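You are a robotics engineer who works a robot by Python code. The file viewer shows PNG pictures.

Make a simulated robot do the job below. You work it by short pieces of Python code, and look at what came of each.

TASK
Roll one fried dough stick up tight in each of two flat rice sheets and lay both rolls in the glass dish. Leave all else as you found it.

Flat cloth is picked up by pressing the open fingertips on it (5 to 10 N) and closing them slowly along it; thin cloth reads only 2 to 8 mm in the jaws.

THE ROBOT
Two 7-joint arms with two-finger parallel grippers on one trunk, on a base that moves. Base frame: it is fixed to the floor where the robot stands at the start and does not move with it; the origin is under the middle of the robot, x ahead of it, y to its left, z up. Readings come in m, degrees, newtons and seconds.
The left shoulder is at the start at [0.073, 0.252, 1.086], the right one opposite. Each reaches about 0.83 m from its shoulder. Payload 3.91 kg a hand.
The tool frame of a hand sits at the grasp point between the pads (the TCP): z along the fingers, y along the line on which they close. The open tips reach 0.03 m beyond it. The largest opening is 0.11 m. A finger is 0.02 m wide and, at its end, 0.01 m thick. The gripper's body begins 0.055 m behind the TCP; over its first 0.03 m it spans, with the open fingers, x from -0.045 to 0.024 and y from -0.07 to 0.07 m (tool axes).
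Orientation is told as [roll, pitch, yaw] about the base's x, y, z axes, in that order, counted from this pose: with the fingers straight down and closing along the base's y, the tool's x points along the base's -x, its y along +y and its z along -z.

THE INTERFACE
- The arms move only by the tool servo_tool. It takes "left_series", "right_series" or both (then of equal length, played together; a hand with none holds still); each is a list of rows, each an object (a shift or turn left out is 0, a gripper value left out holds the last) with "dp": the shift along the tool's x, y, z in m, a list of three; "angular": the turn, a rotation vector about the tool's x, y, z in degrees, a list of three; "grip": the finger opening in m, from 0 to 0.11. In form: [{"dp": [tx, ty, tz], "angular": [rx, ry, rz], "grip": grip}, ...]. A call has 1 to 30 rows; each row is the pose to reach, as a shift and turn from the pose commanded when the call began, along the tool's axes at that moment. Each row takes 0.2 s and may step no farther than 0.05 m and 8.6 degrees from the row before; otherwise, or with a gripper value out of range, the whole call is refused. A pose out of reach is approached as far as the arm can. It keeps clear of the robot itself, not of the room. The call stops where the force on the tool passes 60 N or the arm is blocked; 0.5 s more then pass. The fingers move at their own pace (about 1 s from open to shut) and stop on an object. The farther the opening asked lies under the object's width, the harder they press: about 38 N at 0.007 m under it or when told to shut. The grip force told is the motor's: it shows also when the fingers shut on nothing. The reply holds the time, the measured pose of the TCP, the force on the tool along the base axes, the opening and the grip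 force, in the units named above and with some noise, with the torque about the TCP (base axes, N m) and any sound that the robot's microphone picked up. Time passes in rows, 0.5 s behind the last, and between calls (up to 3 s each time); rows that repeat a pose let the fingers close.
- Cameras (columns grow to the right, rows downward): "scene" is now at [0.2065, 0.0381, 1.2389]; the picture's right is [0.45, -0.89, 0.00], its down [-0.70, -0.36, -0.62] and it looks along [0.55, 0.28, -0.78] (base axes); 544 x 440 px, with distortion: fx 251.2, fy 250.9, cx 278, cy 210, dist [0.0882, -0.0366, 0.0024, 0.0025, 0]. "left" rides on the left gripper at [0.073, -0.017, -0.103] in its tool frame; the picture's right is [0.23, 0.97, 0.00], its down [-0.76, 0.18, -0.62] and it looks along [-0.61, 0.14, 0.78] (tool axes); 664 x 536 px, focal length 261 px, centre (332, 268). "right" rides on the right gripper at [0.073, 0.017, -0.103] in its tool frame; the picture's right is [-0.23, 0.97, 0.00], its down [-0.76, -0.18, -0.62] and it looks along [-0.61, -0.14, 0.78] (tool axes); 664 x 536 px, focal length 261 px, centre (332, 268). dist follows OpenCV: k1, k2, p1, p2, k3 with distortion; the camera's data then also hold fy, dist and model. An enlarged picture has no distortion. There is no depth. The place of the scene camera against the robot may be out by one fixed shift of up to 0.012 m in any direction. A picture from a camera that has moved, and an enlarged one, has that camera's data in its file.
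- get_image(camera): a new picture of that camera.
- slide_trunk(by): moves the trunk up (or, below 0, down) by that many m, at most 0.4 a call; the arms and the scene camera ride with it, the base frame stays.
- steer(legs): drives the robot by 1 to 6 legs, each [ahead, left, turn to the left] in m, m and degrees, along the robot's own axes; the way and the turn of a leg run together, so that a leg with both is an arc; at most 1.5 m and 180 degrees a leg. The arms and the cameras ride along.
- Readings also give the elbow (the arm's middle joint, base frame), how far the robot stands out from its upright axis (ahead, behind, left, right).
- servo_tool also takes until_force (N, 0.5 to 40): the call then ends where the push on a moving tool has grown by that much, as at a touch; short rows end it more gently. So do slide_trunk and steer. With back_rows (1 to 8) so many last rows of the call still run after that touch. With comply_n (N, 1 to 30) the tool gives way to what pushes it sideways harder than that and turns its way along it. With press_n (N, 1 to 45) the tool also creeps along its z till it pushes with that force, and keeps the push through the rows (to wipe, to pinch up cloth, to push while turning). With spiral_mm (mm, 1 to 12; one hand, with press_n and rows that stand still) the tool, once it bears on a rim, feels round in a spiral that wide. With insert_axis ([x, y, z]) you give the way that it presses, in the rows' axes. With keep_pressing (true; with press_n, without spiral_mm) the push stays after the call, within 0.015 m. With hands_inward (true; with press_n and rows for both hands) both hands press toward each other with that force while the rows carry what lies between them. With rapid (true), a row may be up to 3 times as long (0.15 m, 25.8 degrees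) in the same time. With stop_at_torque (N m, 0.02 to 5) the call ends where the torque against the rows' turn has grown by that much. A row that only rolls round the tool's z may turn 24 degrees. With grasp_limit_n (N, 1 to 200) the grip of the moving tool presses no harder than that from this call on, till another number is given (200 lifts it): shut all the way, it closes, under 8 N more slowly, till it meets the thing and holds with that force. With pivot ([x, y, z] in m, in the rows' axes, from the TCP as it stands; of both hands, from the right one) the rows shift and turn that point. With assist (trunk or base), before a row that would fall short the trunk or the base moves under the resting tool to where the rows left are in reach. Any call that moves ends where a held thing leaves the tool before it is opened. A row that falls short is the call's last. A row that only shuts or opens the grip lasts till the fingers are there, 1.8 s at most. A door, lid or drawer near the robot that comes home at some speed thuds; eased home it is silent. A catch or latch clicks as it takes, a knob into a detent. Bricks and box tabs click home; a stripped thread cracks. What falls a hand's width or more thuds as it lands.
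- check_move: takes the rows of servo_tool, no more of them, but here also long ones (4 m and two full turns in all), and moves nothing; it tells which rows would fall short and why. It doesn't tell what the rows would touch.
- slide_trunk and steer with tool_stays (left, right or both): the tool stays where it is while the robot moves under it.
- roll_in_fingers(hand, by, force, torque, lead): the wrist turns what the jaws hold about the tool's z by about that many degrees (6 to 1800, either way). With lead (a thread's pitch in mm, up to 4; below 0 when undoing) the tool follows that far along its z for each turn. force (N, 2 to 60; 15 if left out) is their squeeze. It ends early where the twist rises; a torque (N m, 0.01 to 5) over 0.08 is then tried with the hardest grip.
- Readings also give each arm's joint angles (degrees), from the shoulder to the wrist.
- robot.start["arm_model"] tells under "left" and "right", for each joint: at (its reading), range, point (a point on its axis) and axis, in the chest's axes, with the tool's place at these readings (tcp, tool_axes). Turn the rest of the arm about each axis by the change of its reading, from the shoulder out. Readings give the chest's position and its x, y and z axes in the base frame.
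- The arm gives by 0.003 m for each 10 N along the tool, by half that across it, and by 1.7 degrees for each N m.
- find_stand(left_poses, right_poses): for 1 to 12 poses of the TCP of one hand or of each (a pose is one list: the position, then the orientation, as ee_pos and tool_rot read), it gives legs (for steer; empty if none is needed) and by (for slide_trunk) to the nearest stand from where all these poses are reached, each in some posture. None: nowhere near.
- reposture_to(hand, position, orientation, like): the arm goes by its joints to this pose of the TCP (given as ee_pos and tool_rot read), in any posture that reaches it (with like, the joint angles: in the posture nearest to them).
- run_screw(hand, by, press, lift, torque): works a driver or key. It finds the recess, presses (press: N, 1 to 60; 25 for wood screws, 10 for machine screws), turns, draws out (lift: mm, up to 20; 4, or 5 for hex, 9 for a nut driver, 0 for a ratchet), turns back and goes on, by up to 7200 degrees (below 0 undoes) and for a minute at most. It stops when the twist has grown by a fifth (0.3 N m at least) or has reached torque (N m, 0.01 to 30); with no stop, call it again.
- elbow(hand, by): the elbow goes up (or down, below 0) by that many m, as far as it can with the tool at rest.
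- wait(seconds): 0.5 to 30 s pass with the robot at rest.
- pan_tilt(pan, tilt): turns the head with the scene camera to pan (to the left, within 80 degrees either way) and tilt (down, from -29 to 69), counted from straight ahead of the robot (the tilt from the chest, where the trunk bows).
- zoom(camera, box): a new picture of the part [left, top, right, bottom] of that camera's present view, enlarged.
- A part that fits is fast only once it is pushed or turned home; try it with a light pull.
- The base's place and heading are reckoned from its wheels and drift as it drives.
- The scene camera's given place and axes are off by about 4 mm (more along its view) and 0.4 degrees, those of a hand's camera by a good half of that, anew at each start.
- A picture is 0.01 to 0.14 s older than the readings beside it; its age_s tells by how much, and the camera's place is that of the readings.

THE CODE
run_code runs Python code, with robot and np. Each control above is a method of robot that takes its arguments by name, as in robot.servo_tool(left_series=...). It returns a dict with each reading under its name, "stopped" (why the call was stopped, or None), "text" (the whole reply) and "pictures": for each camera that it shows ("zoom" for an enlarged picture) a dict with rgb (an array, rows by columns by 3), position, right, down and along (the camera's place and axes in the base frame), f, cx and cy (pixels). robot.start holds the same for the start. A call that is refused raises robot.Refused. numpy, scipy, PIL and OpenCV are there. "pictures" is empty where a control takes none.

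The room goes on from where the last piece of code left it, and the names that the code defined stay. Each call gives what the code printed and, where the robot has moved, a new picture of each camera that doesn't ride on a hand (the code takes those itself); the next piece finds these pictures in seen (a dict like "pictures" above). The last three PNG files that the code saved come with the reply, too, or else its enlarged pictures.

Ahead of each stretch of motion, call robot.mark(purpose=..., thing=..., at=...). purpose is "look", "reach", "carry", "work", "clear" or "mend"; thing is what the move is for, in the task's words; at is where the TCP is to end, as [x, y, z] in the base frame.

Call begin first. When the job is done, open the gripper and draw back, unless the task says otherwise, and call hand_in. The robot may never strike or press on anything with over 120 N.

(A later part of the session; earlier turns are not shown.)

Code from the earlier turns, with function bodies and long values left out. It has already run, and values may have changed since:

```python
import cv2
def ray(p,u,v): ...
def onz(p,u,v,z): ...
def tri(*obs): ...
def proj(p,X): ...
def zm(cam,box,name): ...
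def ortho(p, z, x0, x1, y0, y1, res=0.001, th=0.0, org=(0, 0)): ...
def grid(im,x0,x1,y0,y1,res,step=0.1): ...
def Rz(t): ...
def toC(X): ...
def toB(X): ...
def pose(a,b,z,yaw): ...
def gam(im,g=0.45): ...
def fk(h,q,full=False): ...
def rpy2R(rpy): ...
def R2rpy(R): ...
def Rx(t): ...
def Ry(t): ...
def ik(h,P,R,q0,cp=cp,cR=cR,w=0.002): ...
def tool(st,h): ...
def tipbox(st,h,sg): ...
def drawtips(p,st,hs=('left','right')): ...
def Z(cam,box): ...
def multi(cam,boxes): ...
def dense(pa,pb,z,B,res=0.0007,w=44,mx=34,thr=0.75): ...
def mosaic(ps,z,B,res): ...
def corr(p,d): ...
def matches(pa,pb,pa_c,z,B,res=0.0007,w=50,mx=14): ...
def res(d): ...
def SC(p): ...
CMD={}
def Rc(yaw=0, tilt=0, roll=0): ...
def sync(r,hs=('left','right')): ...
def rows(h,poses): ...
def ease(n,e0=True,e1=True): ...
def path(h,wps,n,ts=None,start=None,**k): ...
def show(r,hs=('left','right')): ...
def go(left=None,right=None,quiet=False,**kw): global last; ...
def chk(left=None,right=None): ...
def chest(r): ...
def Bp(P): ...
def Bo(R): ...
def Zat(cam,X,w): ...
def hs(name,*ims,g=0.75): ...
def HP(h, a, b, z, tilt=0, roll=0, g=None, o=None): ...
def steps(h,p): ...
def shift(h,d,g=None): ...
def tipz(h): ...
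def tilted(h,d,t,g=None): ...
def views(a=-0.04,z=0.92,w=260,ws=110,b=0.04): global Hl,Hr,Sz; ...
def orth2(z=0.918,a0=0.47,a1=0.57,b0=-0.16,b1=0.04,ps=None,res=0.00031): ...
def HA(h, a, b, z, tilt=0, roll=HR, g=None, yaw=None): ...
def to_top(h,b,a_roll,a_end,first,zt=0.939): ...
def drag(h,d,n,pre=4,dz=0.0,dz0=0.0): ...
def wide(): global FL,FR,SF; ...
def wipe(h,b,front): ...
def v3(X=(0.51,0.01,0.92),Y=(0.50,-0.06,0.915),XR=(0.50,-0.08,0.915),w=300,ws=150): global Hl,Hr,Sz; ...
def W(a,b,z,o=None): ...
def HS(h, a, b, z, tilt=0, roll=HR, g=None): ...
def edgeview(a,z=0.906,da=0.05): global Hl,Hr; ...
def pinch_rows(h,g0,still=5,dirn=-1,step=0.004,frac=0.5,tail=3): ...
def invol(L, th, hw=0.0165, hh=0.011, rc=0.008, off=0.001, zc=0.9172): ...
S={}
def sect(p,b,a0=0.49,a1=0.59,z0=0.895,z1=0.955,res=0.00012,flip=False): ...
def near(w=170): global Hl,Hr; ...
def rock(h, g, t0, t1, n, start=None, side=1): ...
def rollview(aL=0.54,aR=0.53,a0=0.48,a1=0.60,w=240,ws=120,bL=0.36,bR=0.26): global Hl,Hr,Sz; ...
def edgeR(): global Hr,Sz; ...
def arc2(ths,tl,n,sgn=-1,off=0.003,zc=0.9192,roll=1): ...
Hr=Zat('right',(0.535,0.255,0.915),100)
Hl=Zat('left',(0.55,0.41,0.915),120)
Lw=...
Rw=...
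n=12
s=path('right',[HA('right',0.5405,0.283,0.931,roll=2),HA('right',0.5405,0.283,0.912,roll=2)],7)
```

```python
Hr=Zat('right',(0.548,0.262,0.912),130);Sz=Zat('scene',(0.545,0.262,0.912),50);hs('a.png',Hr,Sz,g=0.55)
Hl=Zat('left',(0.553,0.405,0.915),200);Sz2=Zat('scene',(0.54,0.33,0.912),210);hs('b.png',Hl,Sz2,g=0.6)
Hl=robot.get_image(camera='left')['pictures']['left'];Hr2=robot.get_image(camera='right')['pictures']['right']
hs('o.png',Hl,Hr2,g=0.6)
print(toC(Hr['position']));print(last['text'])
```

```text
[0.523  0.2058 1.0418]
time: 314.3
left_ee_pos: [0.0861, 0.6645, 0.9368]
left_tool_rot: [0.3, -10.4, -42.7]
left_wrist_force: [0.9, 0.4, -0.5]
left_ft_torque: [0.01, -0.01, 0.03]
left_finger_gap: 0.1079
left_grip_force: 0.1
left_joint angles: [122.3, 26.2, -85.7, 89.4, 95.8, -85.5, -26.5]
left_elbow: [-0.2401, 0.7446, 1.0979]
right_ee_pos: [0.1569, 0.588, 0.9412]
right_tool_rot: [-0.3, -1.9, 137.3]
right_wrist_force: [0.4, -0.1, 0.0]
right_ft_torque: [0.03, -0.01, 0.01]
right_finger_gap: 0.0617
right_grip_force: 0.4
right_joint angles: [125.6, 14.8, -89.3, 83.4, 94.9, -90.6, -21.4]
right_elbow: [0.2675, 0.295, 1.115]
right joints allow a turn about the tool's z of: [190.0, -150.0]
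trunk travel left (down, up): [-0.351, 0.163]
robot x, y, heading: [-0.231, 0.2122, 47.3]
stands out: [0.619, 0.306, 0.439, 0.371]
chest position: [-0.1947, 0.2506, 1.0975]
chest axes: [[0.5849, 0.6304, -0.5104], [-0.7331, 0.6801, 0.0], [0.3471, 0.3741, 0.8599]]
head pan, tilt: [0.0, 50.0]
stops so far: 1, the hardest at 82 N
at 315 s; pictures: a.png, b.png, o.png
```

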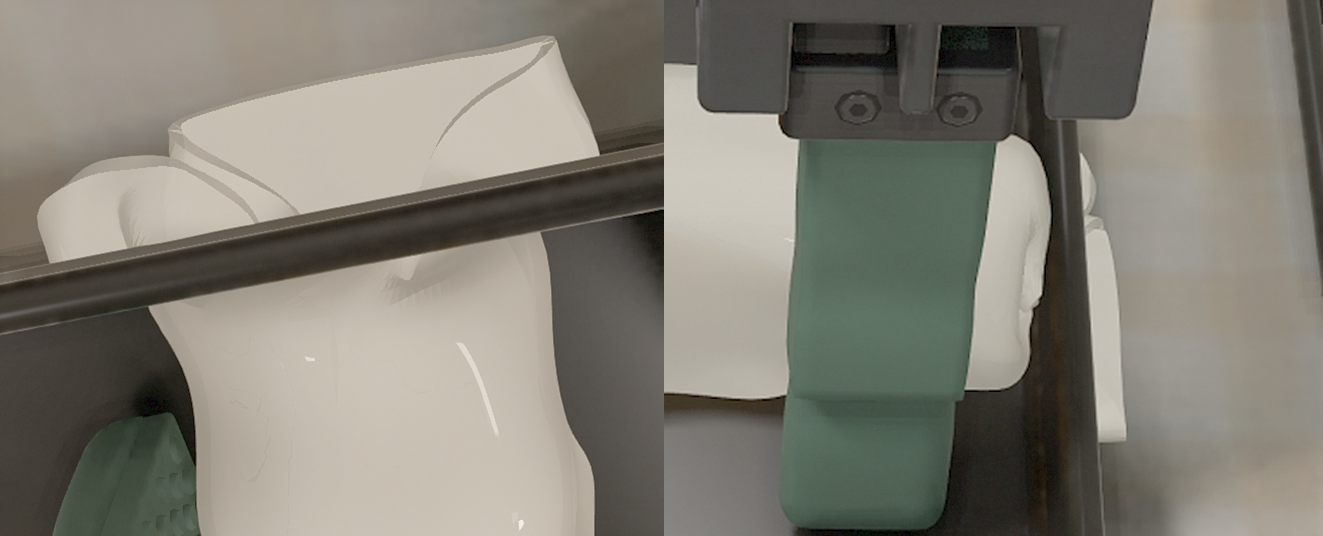

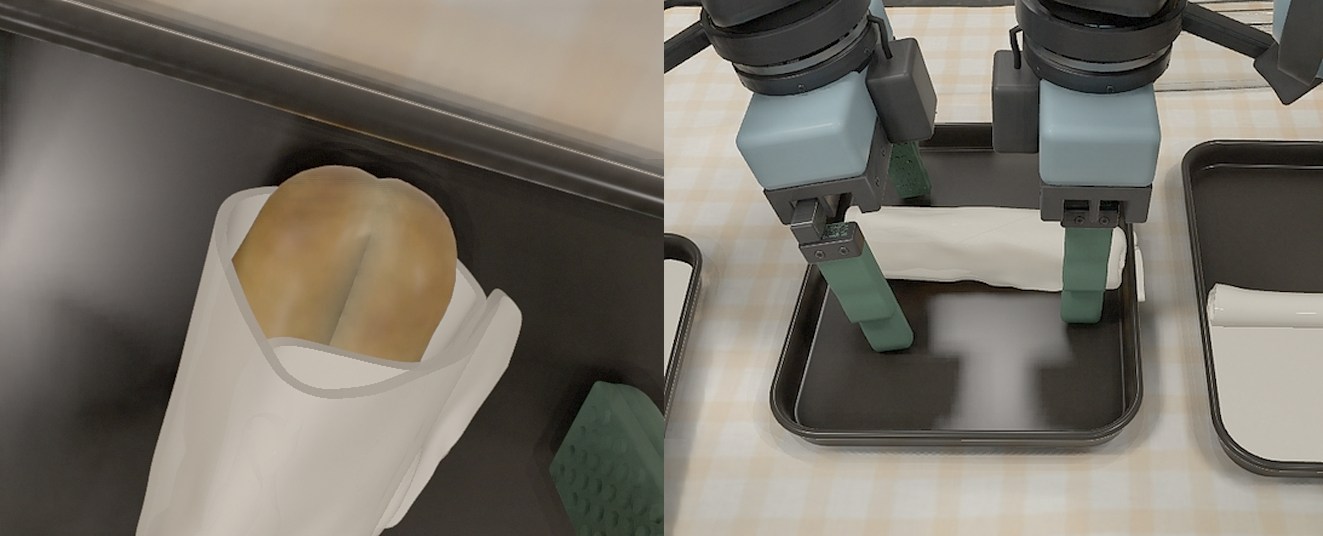

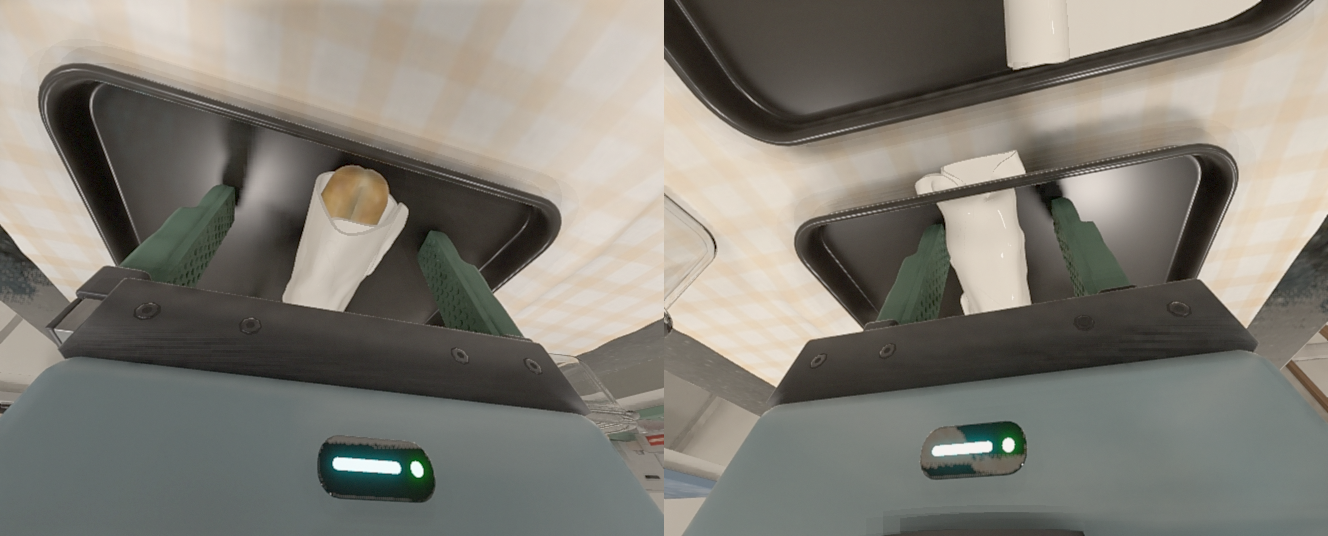

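```python
sync(last)
YAW=-1.5
robot.mark(purpose="mend",thing="roll",at=Bp(HA('left',0.552,0.347,0.911,roll=10)[0]))
n=8
s=path('right',[HA('right',0.545,0.281,0.912,roll=6,g=0.070),HA('right',0.548,0.2795,0.910,roll=10,g=0.076)],n)
S['right']=[(P,R,0.070 if i<2 else 0.076) for i,(P,R,g) in enumerate(s)]
s=path('left',[HA('left',0.551,0.368,0.912,roll=10),HA('left',0.553,0.347,0.911,roll=10)],n)
S['left']=[(P,R,0.068) for P,R,g in s]
chk(left=S['left'],right=S['right'])
r=go(left=S['left'],right=S['right'])
def pv(w=170):
    global Hl,Hr,Sz
    Hr=Zat('right',(0.548,0.275,0.912),w);Hl=Zat('left',toC(tool(last,'left')[0])+np.array([0,0.03,-0.02]),300);hs('a.png',Hl,Hr,g=0.6)
    Sz=Zat('scene',(0.54,0.35,0.912),190);hs('b.png',cv2.resize(Sz['rgb'],None,fx=1.8,fy=1.8,interpolation=cv2.INTER_CUBIC),g=0.7)
pv()
```

```text
every row is in reach
t 317.1 stopped: None ["left joints allow a turn about the tool's z of: [140.0, -140.0]", "right joints allow a turn about the tool's z of: [150.0, -140.0]", 'stops so far: 1, the hardest at 82 N']
  left P [0.5537 0.3527 0.9416] tip [0.5534 0.3474 0.9121] z [-0.0105 -0.1768 -0.9842] F [0.1 0.4 0.2] T [ 0.    0.01 -0.01] gap 0.0681 0.1 q [122.  20. -85.  84.  96. -86. -27.]
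  right P [0.5482 0.2735 0.9406] tip [0.5482 0.2787 0.911 ] z [-0.0004  0.172  -0.9851] F [ 0.  -0.6 -0.1] T [-0.01  0.01  0.01] gap 0.0753 0.1 q [123.  19. -86.  85.  96. -86. -23.]
at 317 s; pictures: scene, a.png, b.png
```

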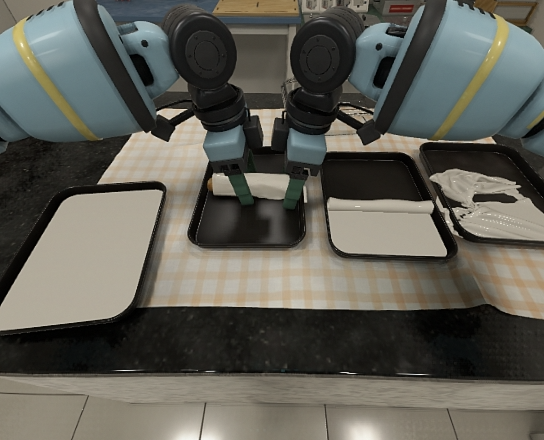

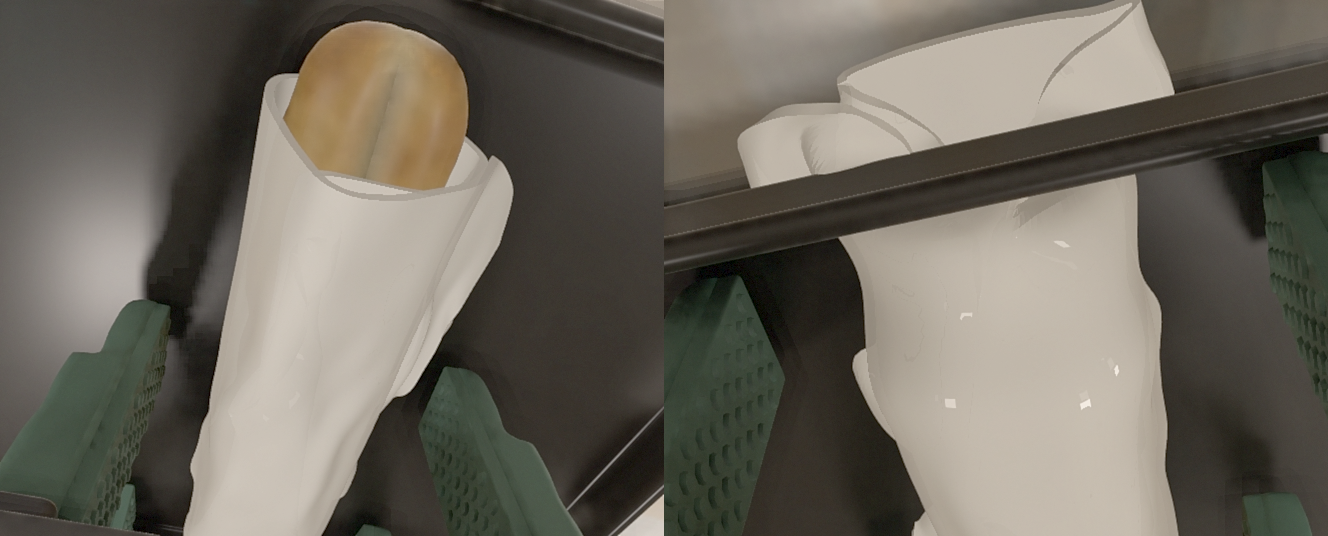

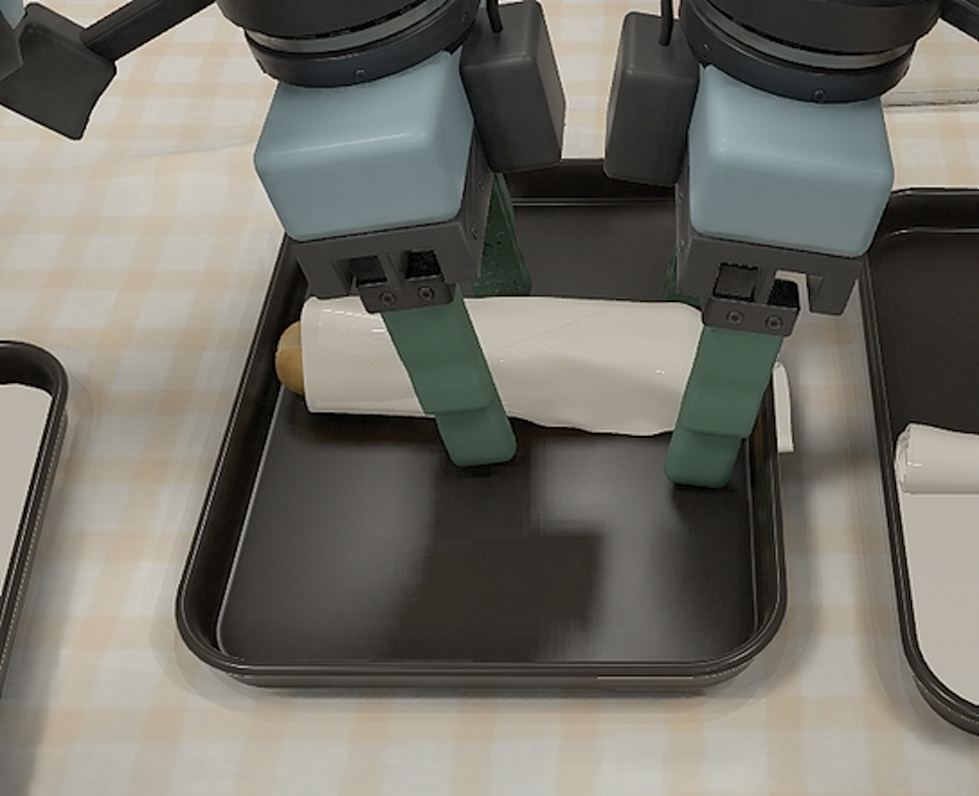

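```python
robot.mark(purpose="mend",thing="roll",at=Bp(CMD['left'][0]))
P,R,_=CMD['left']
r=go(left=[(P,R,0.056),(P,R,0.05),(P,R,0.0),(P,R,0.0),(P,R,0.0),(P,R,0.0)],grasp_limit_n=18)
pv()
```

```text
t 320.0 stopped: None ["left joints allow a turn about the tool's z of: [140.0, -140.0]", 'stops so far: 1, the hardest at 82 N']
  left P [0.5536 0.352  0.9414] tip [0.5534 0.3468 0.9119] z [-0.0086 -0.1735 -0.9848] F [-0.   0.5 -0.1] T [ 0.05 -0.01 -0.01] gap 0.0392 15.3 q [122.  20. -85.  84.  96. -86. -27.]
at 320 s; pictures: scene, a.png, b.png
```

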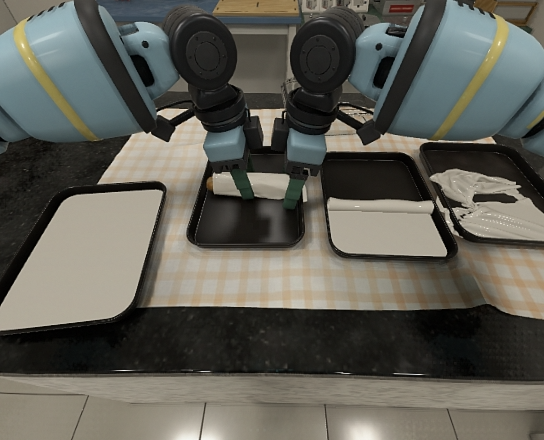

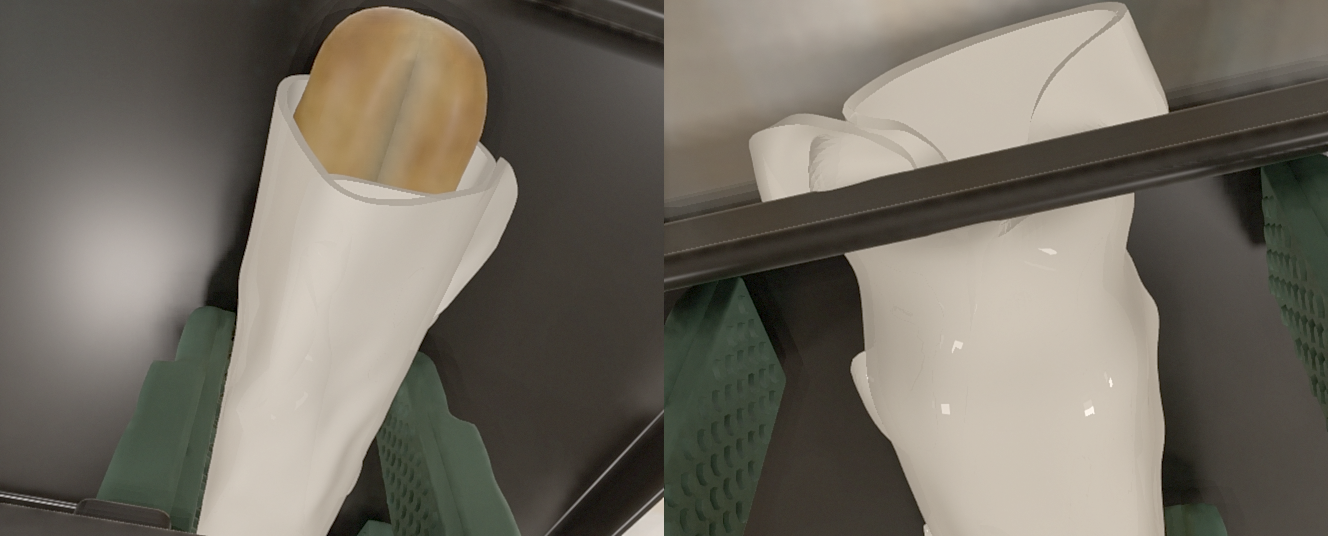

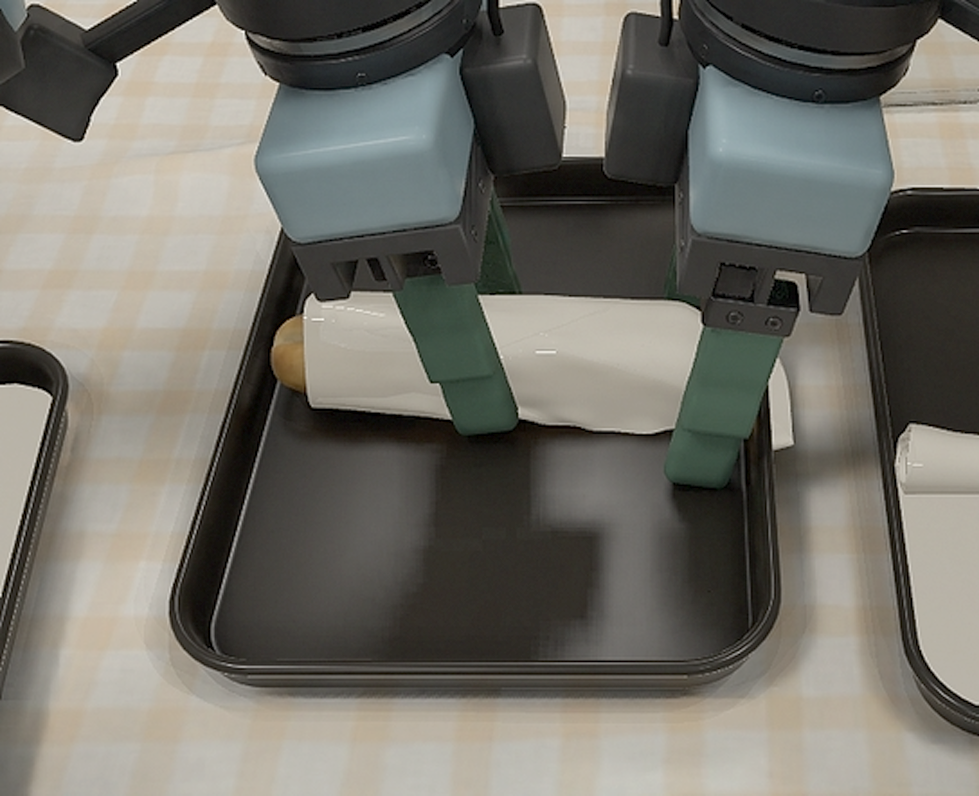

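```python
robot.mark(purpose="mend",thing="roll",at=Bp(HA('left',0.5535,0.362,0.927,roll=7)[0]))
S['left']=path('left',[HA('left',0.5535,0.349,0.921,roll=8),HA('left',0.5535,0.360,0.927,roll=7)],8)
S['right']=path('right',[HA('right',0.548,0.2775,0.9115,roll=10)],8)
r=go(left=S['left']+[S['left'][-1]]*2,right=S['right']+[S['right'][-1]]*2,until_force=25)
pv()
```

```text
t 322.5 stopped: None ["left joints allow a turn about the tool's z of: [140.0, -140.0]", "right joints allow a turn about the tool's z of: [220.0, -140.0]", 'stops so far: 1, the hardest at 82 N']
  left P [0.554  0.363  0.9583] tip [0.5537 0.3593 0.9285] z [-0.0107 -0.1251 -0.9921] F [-0.5 -0.8 -4.4] T [ 0.06  0.01 -0.05] gap 0.0388 18.6 q [124.  20. -85.  84.  96. -90. -28.]
  right P [0.5492 0.2729 0.9412] tip [0.5492 0.2781 0.9116] z [-0.0007  0.172  -0.9851] F [-0.2  1.4  1.5] T [ 0.05 -0.04  0.03] gap 0.0753 0.0 q [123.  19. -86.  85.  96. -86. -23.]
at 324 s; pictures: scene, a.png, b.png
```

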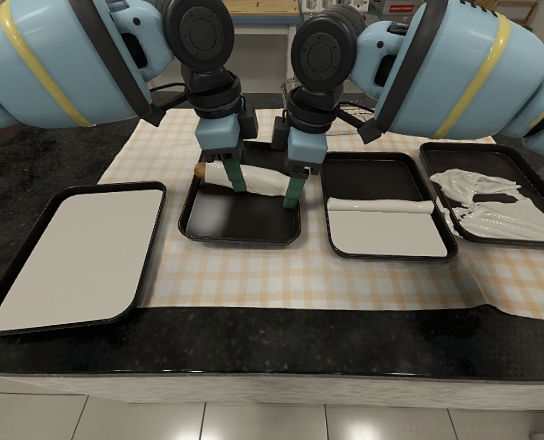

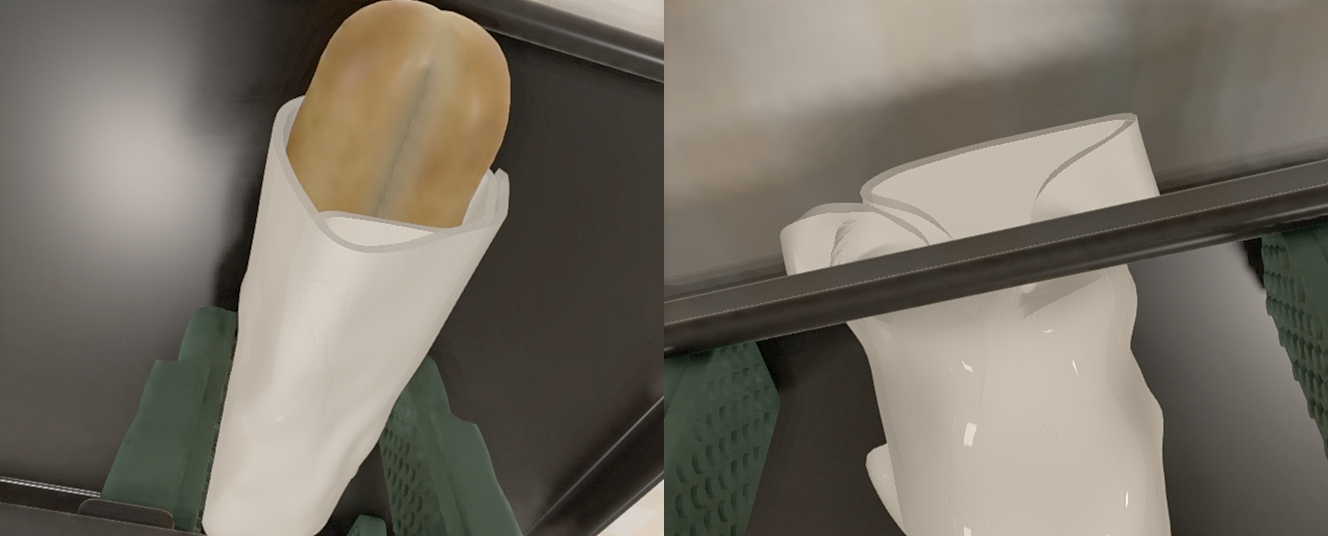

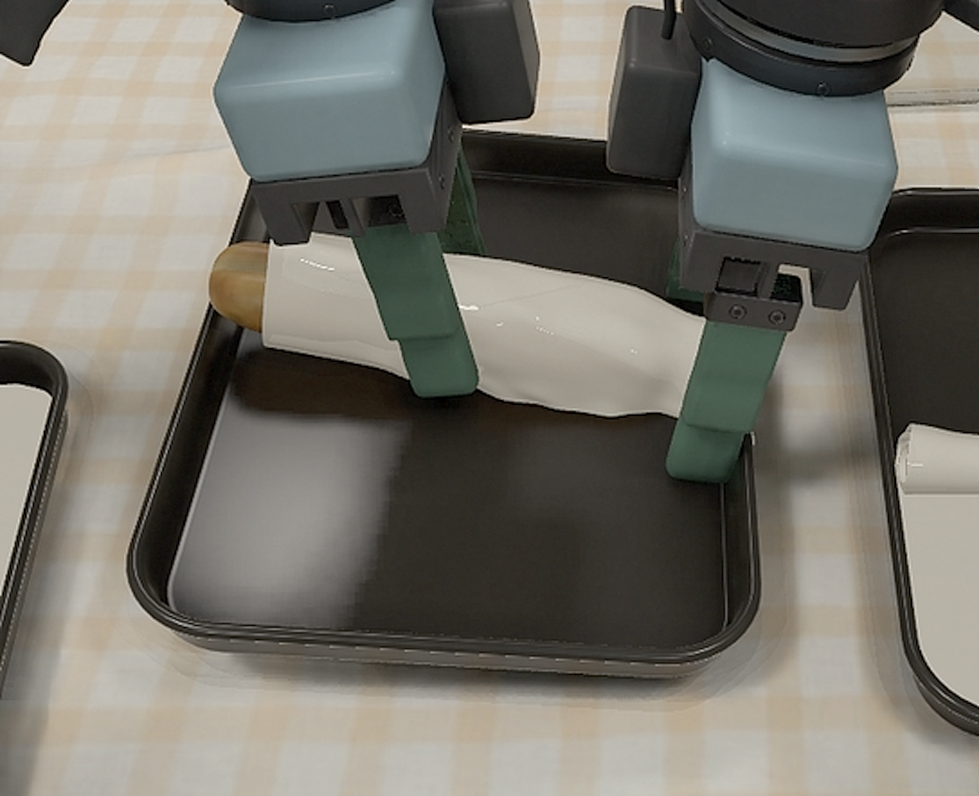

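```python
Hr0=Zat('right',(0.548,0.268,0.908),150)
robot.mark(purpose="mend",thing="roll",at=Bp(HA('left',0.5535,0.368,0.924,roll=7)[0]))
S['left']=path('left',[HA('left',0.5535,0.368,0.925,roll=7)],4)
r=go(left=S['left']+[S['left'][-1]]*3,until_force=20);show(r,('right',))
pv()
Hr1=Zat('right',(0.548,0.268,0.908),150);hs('o.png',Hr0,Hr1,g=0.6)
```

```text
t 325.9 stopped: None ["left joints allow a turn about the tool's z of: [140.0, -200.0]", 'stops so far: 1, the hardest at 82 N']
  left P [0.5548 0.3722 0.9575] tip [0.5545 0.3685 0.9277] z [-0.0107 -0.1251 -0.9921] F [ 1.  -2.  -3.6] T [0.05 0.   0.  ] gap 0.0388 18.1 q [124.  22. -85.  84.  96. -90. -28.]
t 325.9 stopped: None ["left joints allow a turn about the tool's z of: [140.0, -200.0]", 'stops so far: 1, the hardest at 82 N']
  right P [0.5489 0.2733 0.9421] tip [0.5488 0.2785 0.9126] z [-0.0007  0.1737 -0.9848] F [-0.2  1.4  0.2] T [ 0.05 -0.04  0.02] gap 0.0753 0.1 q [123.  19. -86.  85.  96. -86. -23.]
at 326 s; pictures: scene, a.png, b.png, o.png
```

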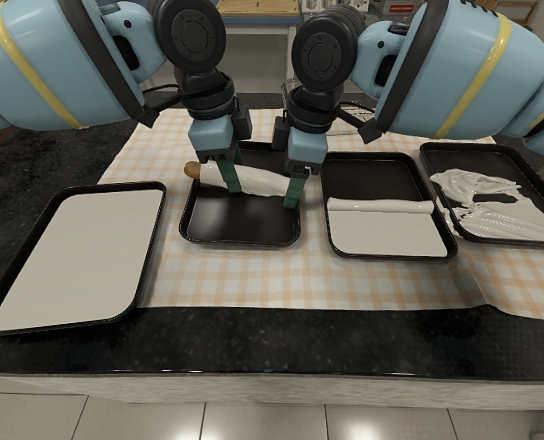

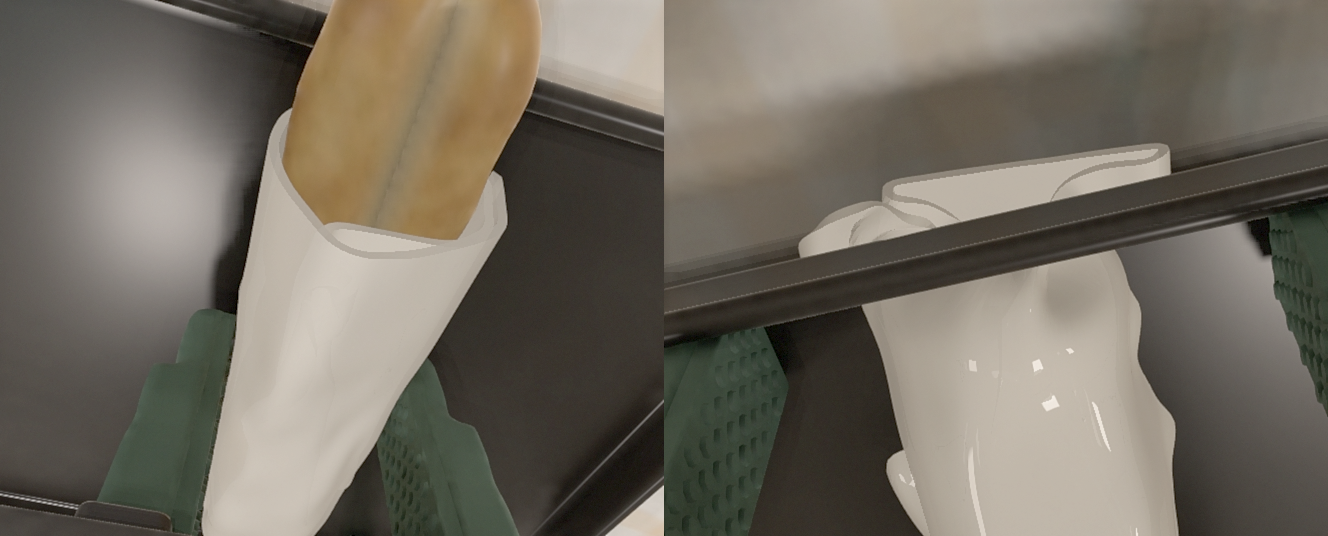

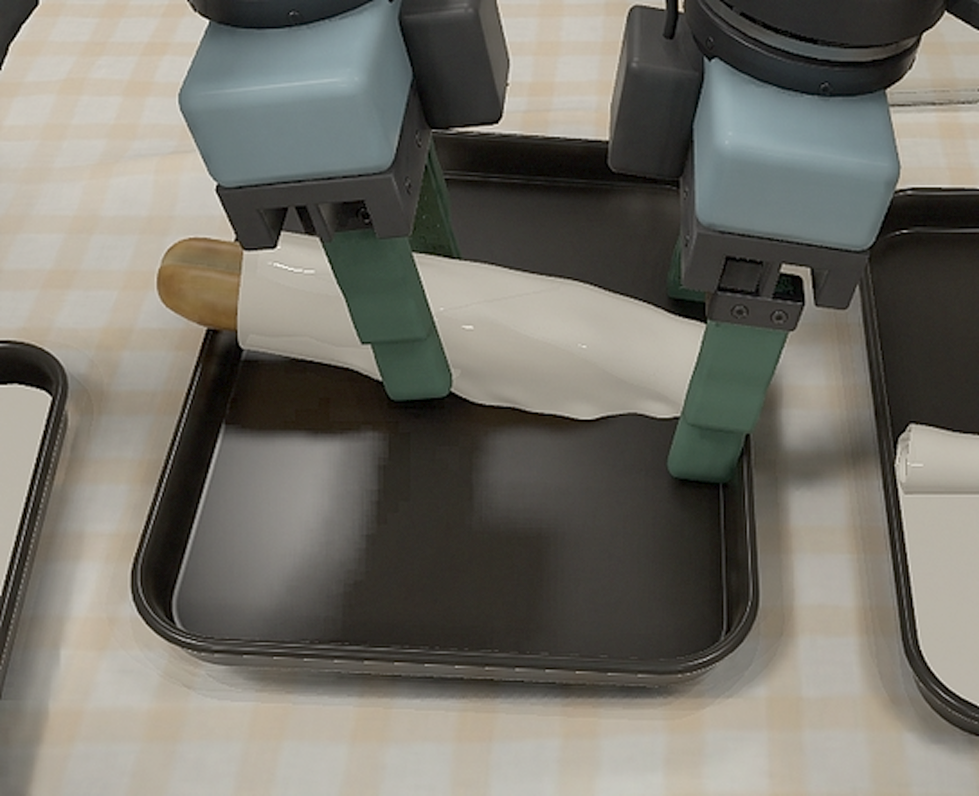

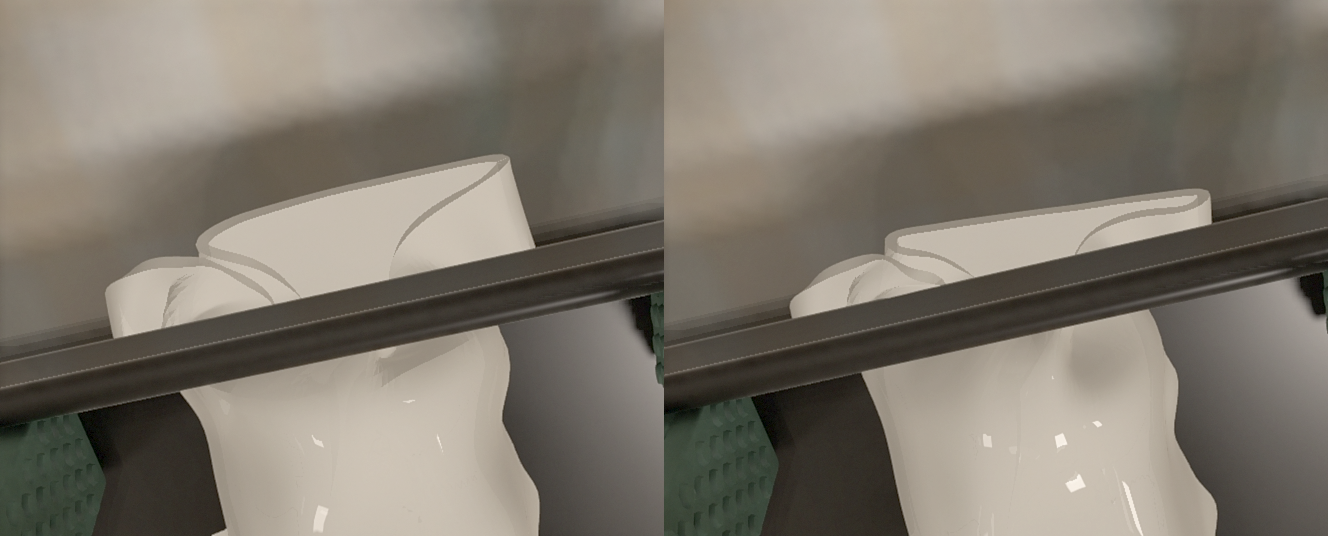

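```python
Hr=Zat('right',(0.552,0.315,0.915),260);Hl=Zat('left',(0.555,0.345,0.915),260);hs('a.png',Hl,Hr,g=0.6)
Sz=Zat('scene',(0.54,0.33,0.912),80);hs('b.png',cv2.resize(Sz['rgb'],None,fx=2,fy=2,interpolation=cv2.INTER_CUBIC),g=0.5)
Hl=robot.get_image(camera='left')['pictures']['left'];Hr=robot.get_image(camera='right')['pictures']['right'];Sz=Zat('scene',(0.54,0.35,0.912),200)
orth2(z=0.919,a0=0.40,a1=0.69,b0=0.23,b1=0.48,res=0.0004)
print(toC(Hl['position']),toC(Hr['position']))
```

```text
[0.5413 0.4575 1.0491] [0.5295 0.1838 1.0292]
at 326 s; pictures: a.png, b.png, o.png
```

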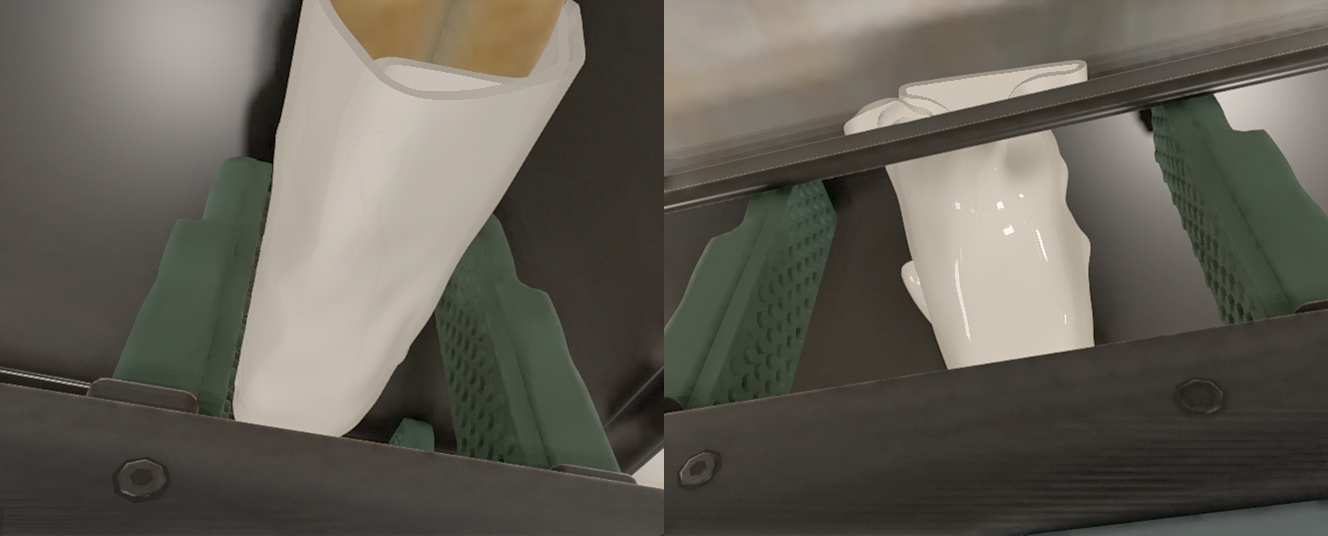

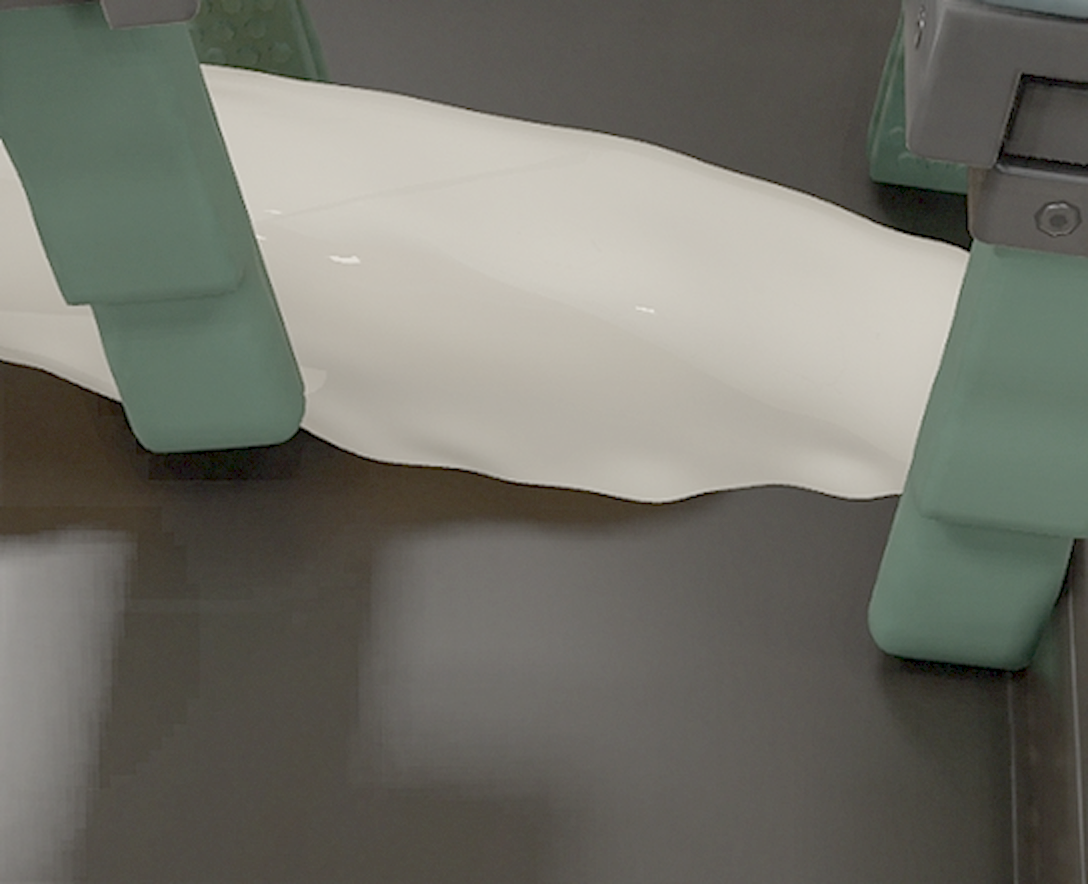

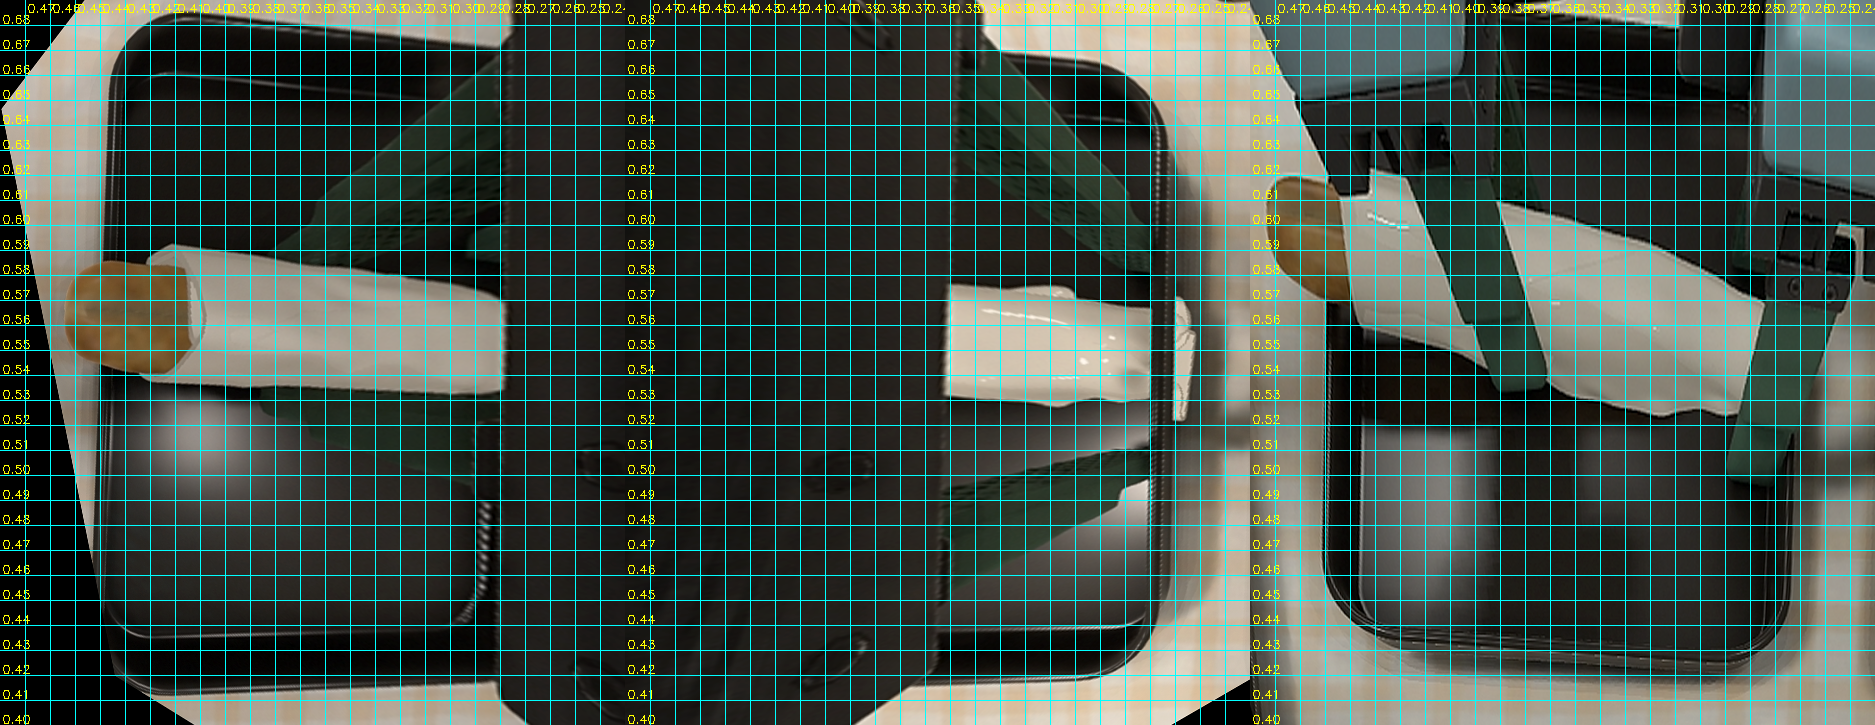

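```python
sync(last,('left',))
robot.mark(purpose="mend",thing="fried dough stick",at=Bp(HA('left',0.557,0.447,0.935,roll=4)[0]))
s=path('left',[HA('left',0.5545,0.367,0.9135,roll=11)],7)
r=go(left=s+[s[-1]],until_force=5)
P,R,_=CMD['left']
s=[(P,R,0.046),(P,R,0.056)]
s+=path('left',[HA('left',0.555,0.385,0.921,roll=9,g=0.056),HA('left',0.557,0.420,0.930,roll=4,g=0.056)],7,start=s[-1])
r=go(left=s,grasp_limit_n=200);show(r,('right',))
Hl=Zat('left',(0.557,0.435,0.925),300);Hr=Zat('right',(0.552,0.30,0.915),260);hs('a.png',Hl,Hr,g=0.6)
Sz=Zat('scene',(0.54,0.37,0.912),190);hs('b.png',cv2.resize(Sz['rgb'],None,fx=1.8,fy=1.8,interpolation=cv2.INTER_CUBIC),g=0.7)
orth2(z=0.928,a0=0.49,a1=0.62,b0=0.25,b1=0.49,res=0.00038)
```

```text
t 327.7 stopped: None ["left joints allow a turn about the tool's z of: [140.0, -200.0]", 'stops so far: 1, the hardest at 82 N']
  left P [0.5553 0.3725 0.9434] tip [0.5553 0.3668 0.914 ] z [ 0.0006 -0.1909 -0.9816] F [ 0.2 -0.6  0.9] T [-0.04  0.   -0.02] gap 0.0389 19.2 q [122.  24. -85.  86.  96. -86. -28.]
t 331.2 stopped: None ["left joints allow a turn about the tool's z of: [140.0, -200.0]", 'stops so far: 1, the hardest at 82 N']
  left P [0.5558 0.422  0.96  ] tip [0.5559 0.4198 0.9301] z [ 0.0017 -0.0716 -0.9974] F [-0.3 -0.6 -0.1] T [ 0.01 -0.01  0.03] gap 0.056 0.1 q [125.  27. -86.  88.  95. -93. -30.]
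t 331.2 stopped: None ["left joints allow a turn about the tool's z of: [140.0, -200.0]", 'stops so far: 1, the hardest at 82 N']
  right P [0.5488 0.2731 0.9419] tip [0.5488 0.2783 0.9123] z [-0.0007  0.172  -0.9851] F [-0.  -0.1 -0.2] T [-0.01  0.03  0.02] gap 0.0753 0.1 q [123.  19. -86.  85.  96. -86. -23.]
at 331 s; pictures: scene, a.png, b.png, o.png
```

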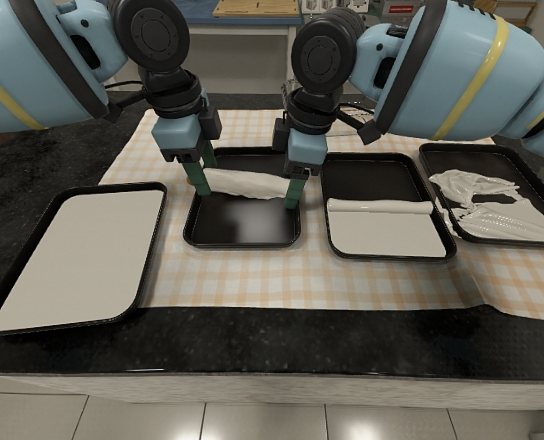

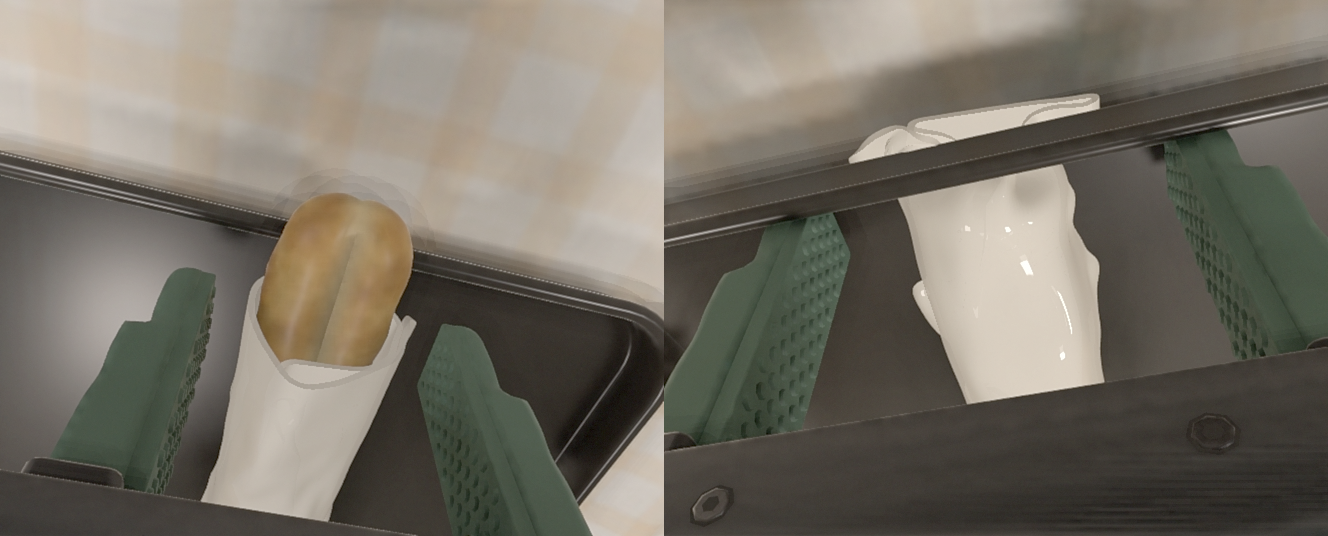

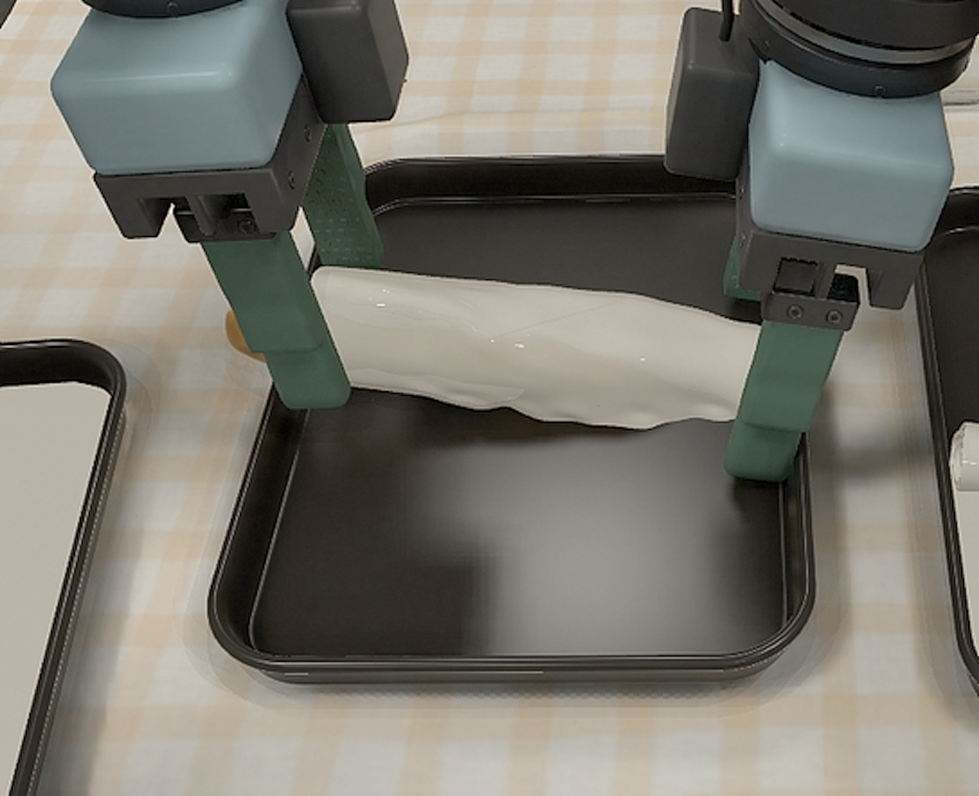

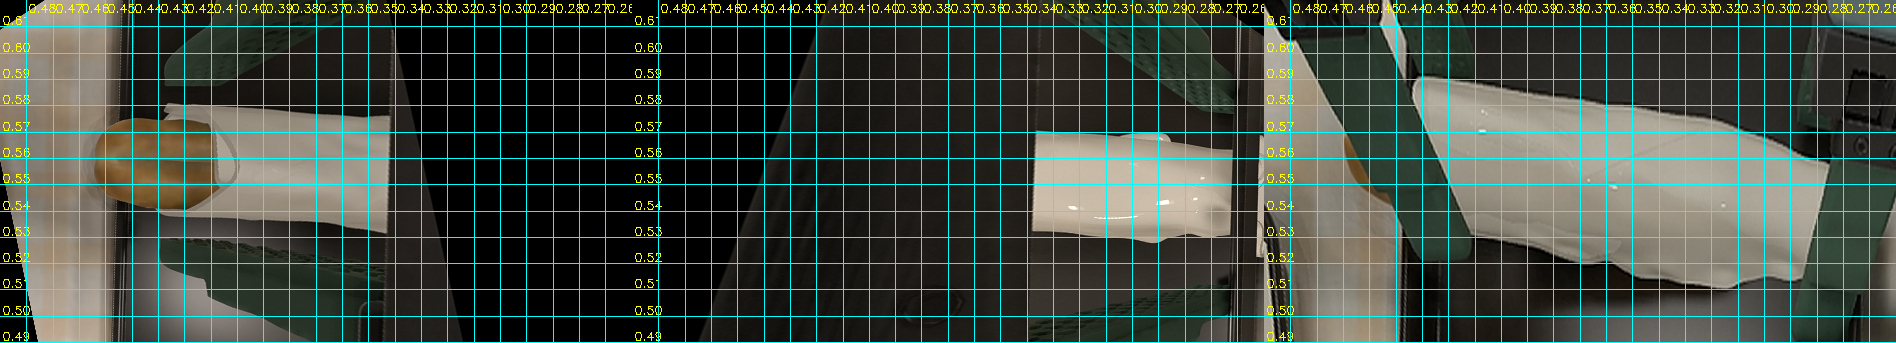

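```python
YAW=-1.5
robot.mark(purpose="mend",thing="caught end of the rice sheet",at=Bp(HA('right',0.547,0.2505,0.906,roll=2)[0]))
n=12
S['right']=path('right',[HA('right',0.5485,0.280,0.926,roll=8),HA('right',0.548,0.266,0.933,roll=5),HA('right',0.547,0.250,0.924,roll=2),HA('right',0.547,0.250,0.908,roll=2)],n)
S['left']=path('left',[HA('left',0.5545,0.395,0.925,roll=2),HA('left',0.5535,0.385,0.9135,roll=2)],n)
chk(left=S['left'],right=S['right'])
r=go(left=S['left'],right=S['right'],until_force=None) if False else go(left=S['left'],right=S['right'])
P,R,_=CMD['left']
r=go(left=[(P,R,0.05),(P,R,0.0),(P,R,0.0),(P,R,0.0),(P,R,0.0)],grasp_limit_n=10)
def pv2():
    global Hl,Hr,Sz
    Hr=Zat('right',toC(tool(last,'right')[0])+np.array([0,0.015,-0.03]),240);Hl=Zat('left',(0.555,0.41,0.92),320);hs('a.png',Hl,Hr,g=0.6)
    Sz=Zat('scene',(0.54,0.32,0.912),190);hs('b.png',cv2.resize(Sz['rgb'],None,fx=1.8,fy=1.8,interpolation=cv2.INTER_CUBIC),g=0.7)
pv2()
```

```text
every row is in reach
t 333.9 stopped: None ["left joints allow a turn about the tool's z of: [140.0, -200.0]", "right joints allow a turn about the tool's z of: [190.0, -140.0]", 'stops so far: 1, the hardest at 82 N']
  left P [0.5522 0.3854 0.9405] tip [0.5523 0.3845 0.9105] z [ 0.0027 -0.0315 -0.9995] F [-0.7  1.1  0. ] T [0.01 0.01 0.01] gap 0.056 0.1 q [124.  21. -89.  85.  94. -91. -27.]
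  right P [0.5477 0.2495 0.9381] tip [0.5478 0.2504 0.9081] z [ 0.0008  0.0314 -0.9995] F [-0.2 -0.5 -0.7] T [-0.01  0.02 -0.02] gap 0.0753 0.1 q [124.  19. -89.  85.  94. -91. -23.]
t 336.1 stopped: None ["left joints allow a turn about the tool's z of: [140.0, -200.0]", 'stops so far: 1, the hardest at 82 N']
  left P [0.5537 0.3853 0.9411] tip [0.5538 0.3845 0.9111] z [ 0.0011 -0.0297 -0.9996] F [ 0.3  1.4 -0.2] T [ 0.04  0.01 -0.03] gap 0.0395 9.3 q [124.  21. -89.  85.  94. -91. -27.]
at 336 s; pictures: scene, a.png, b.png
```

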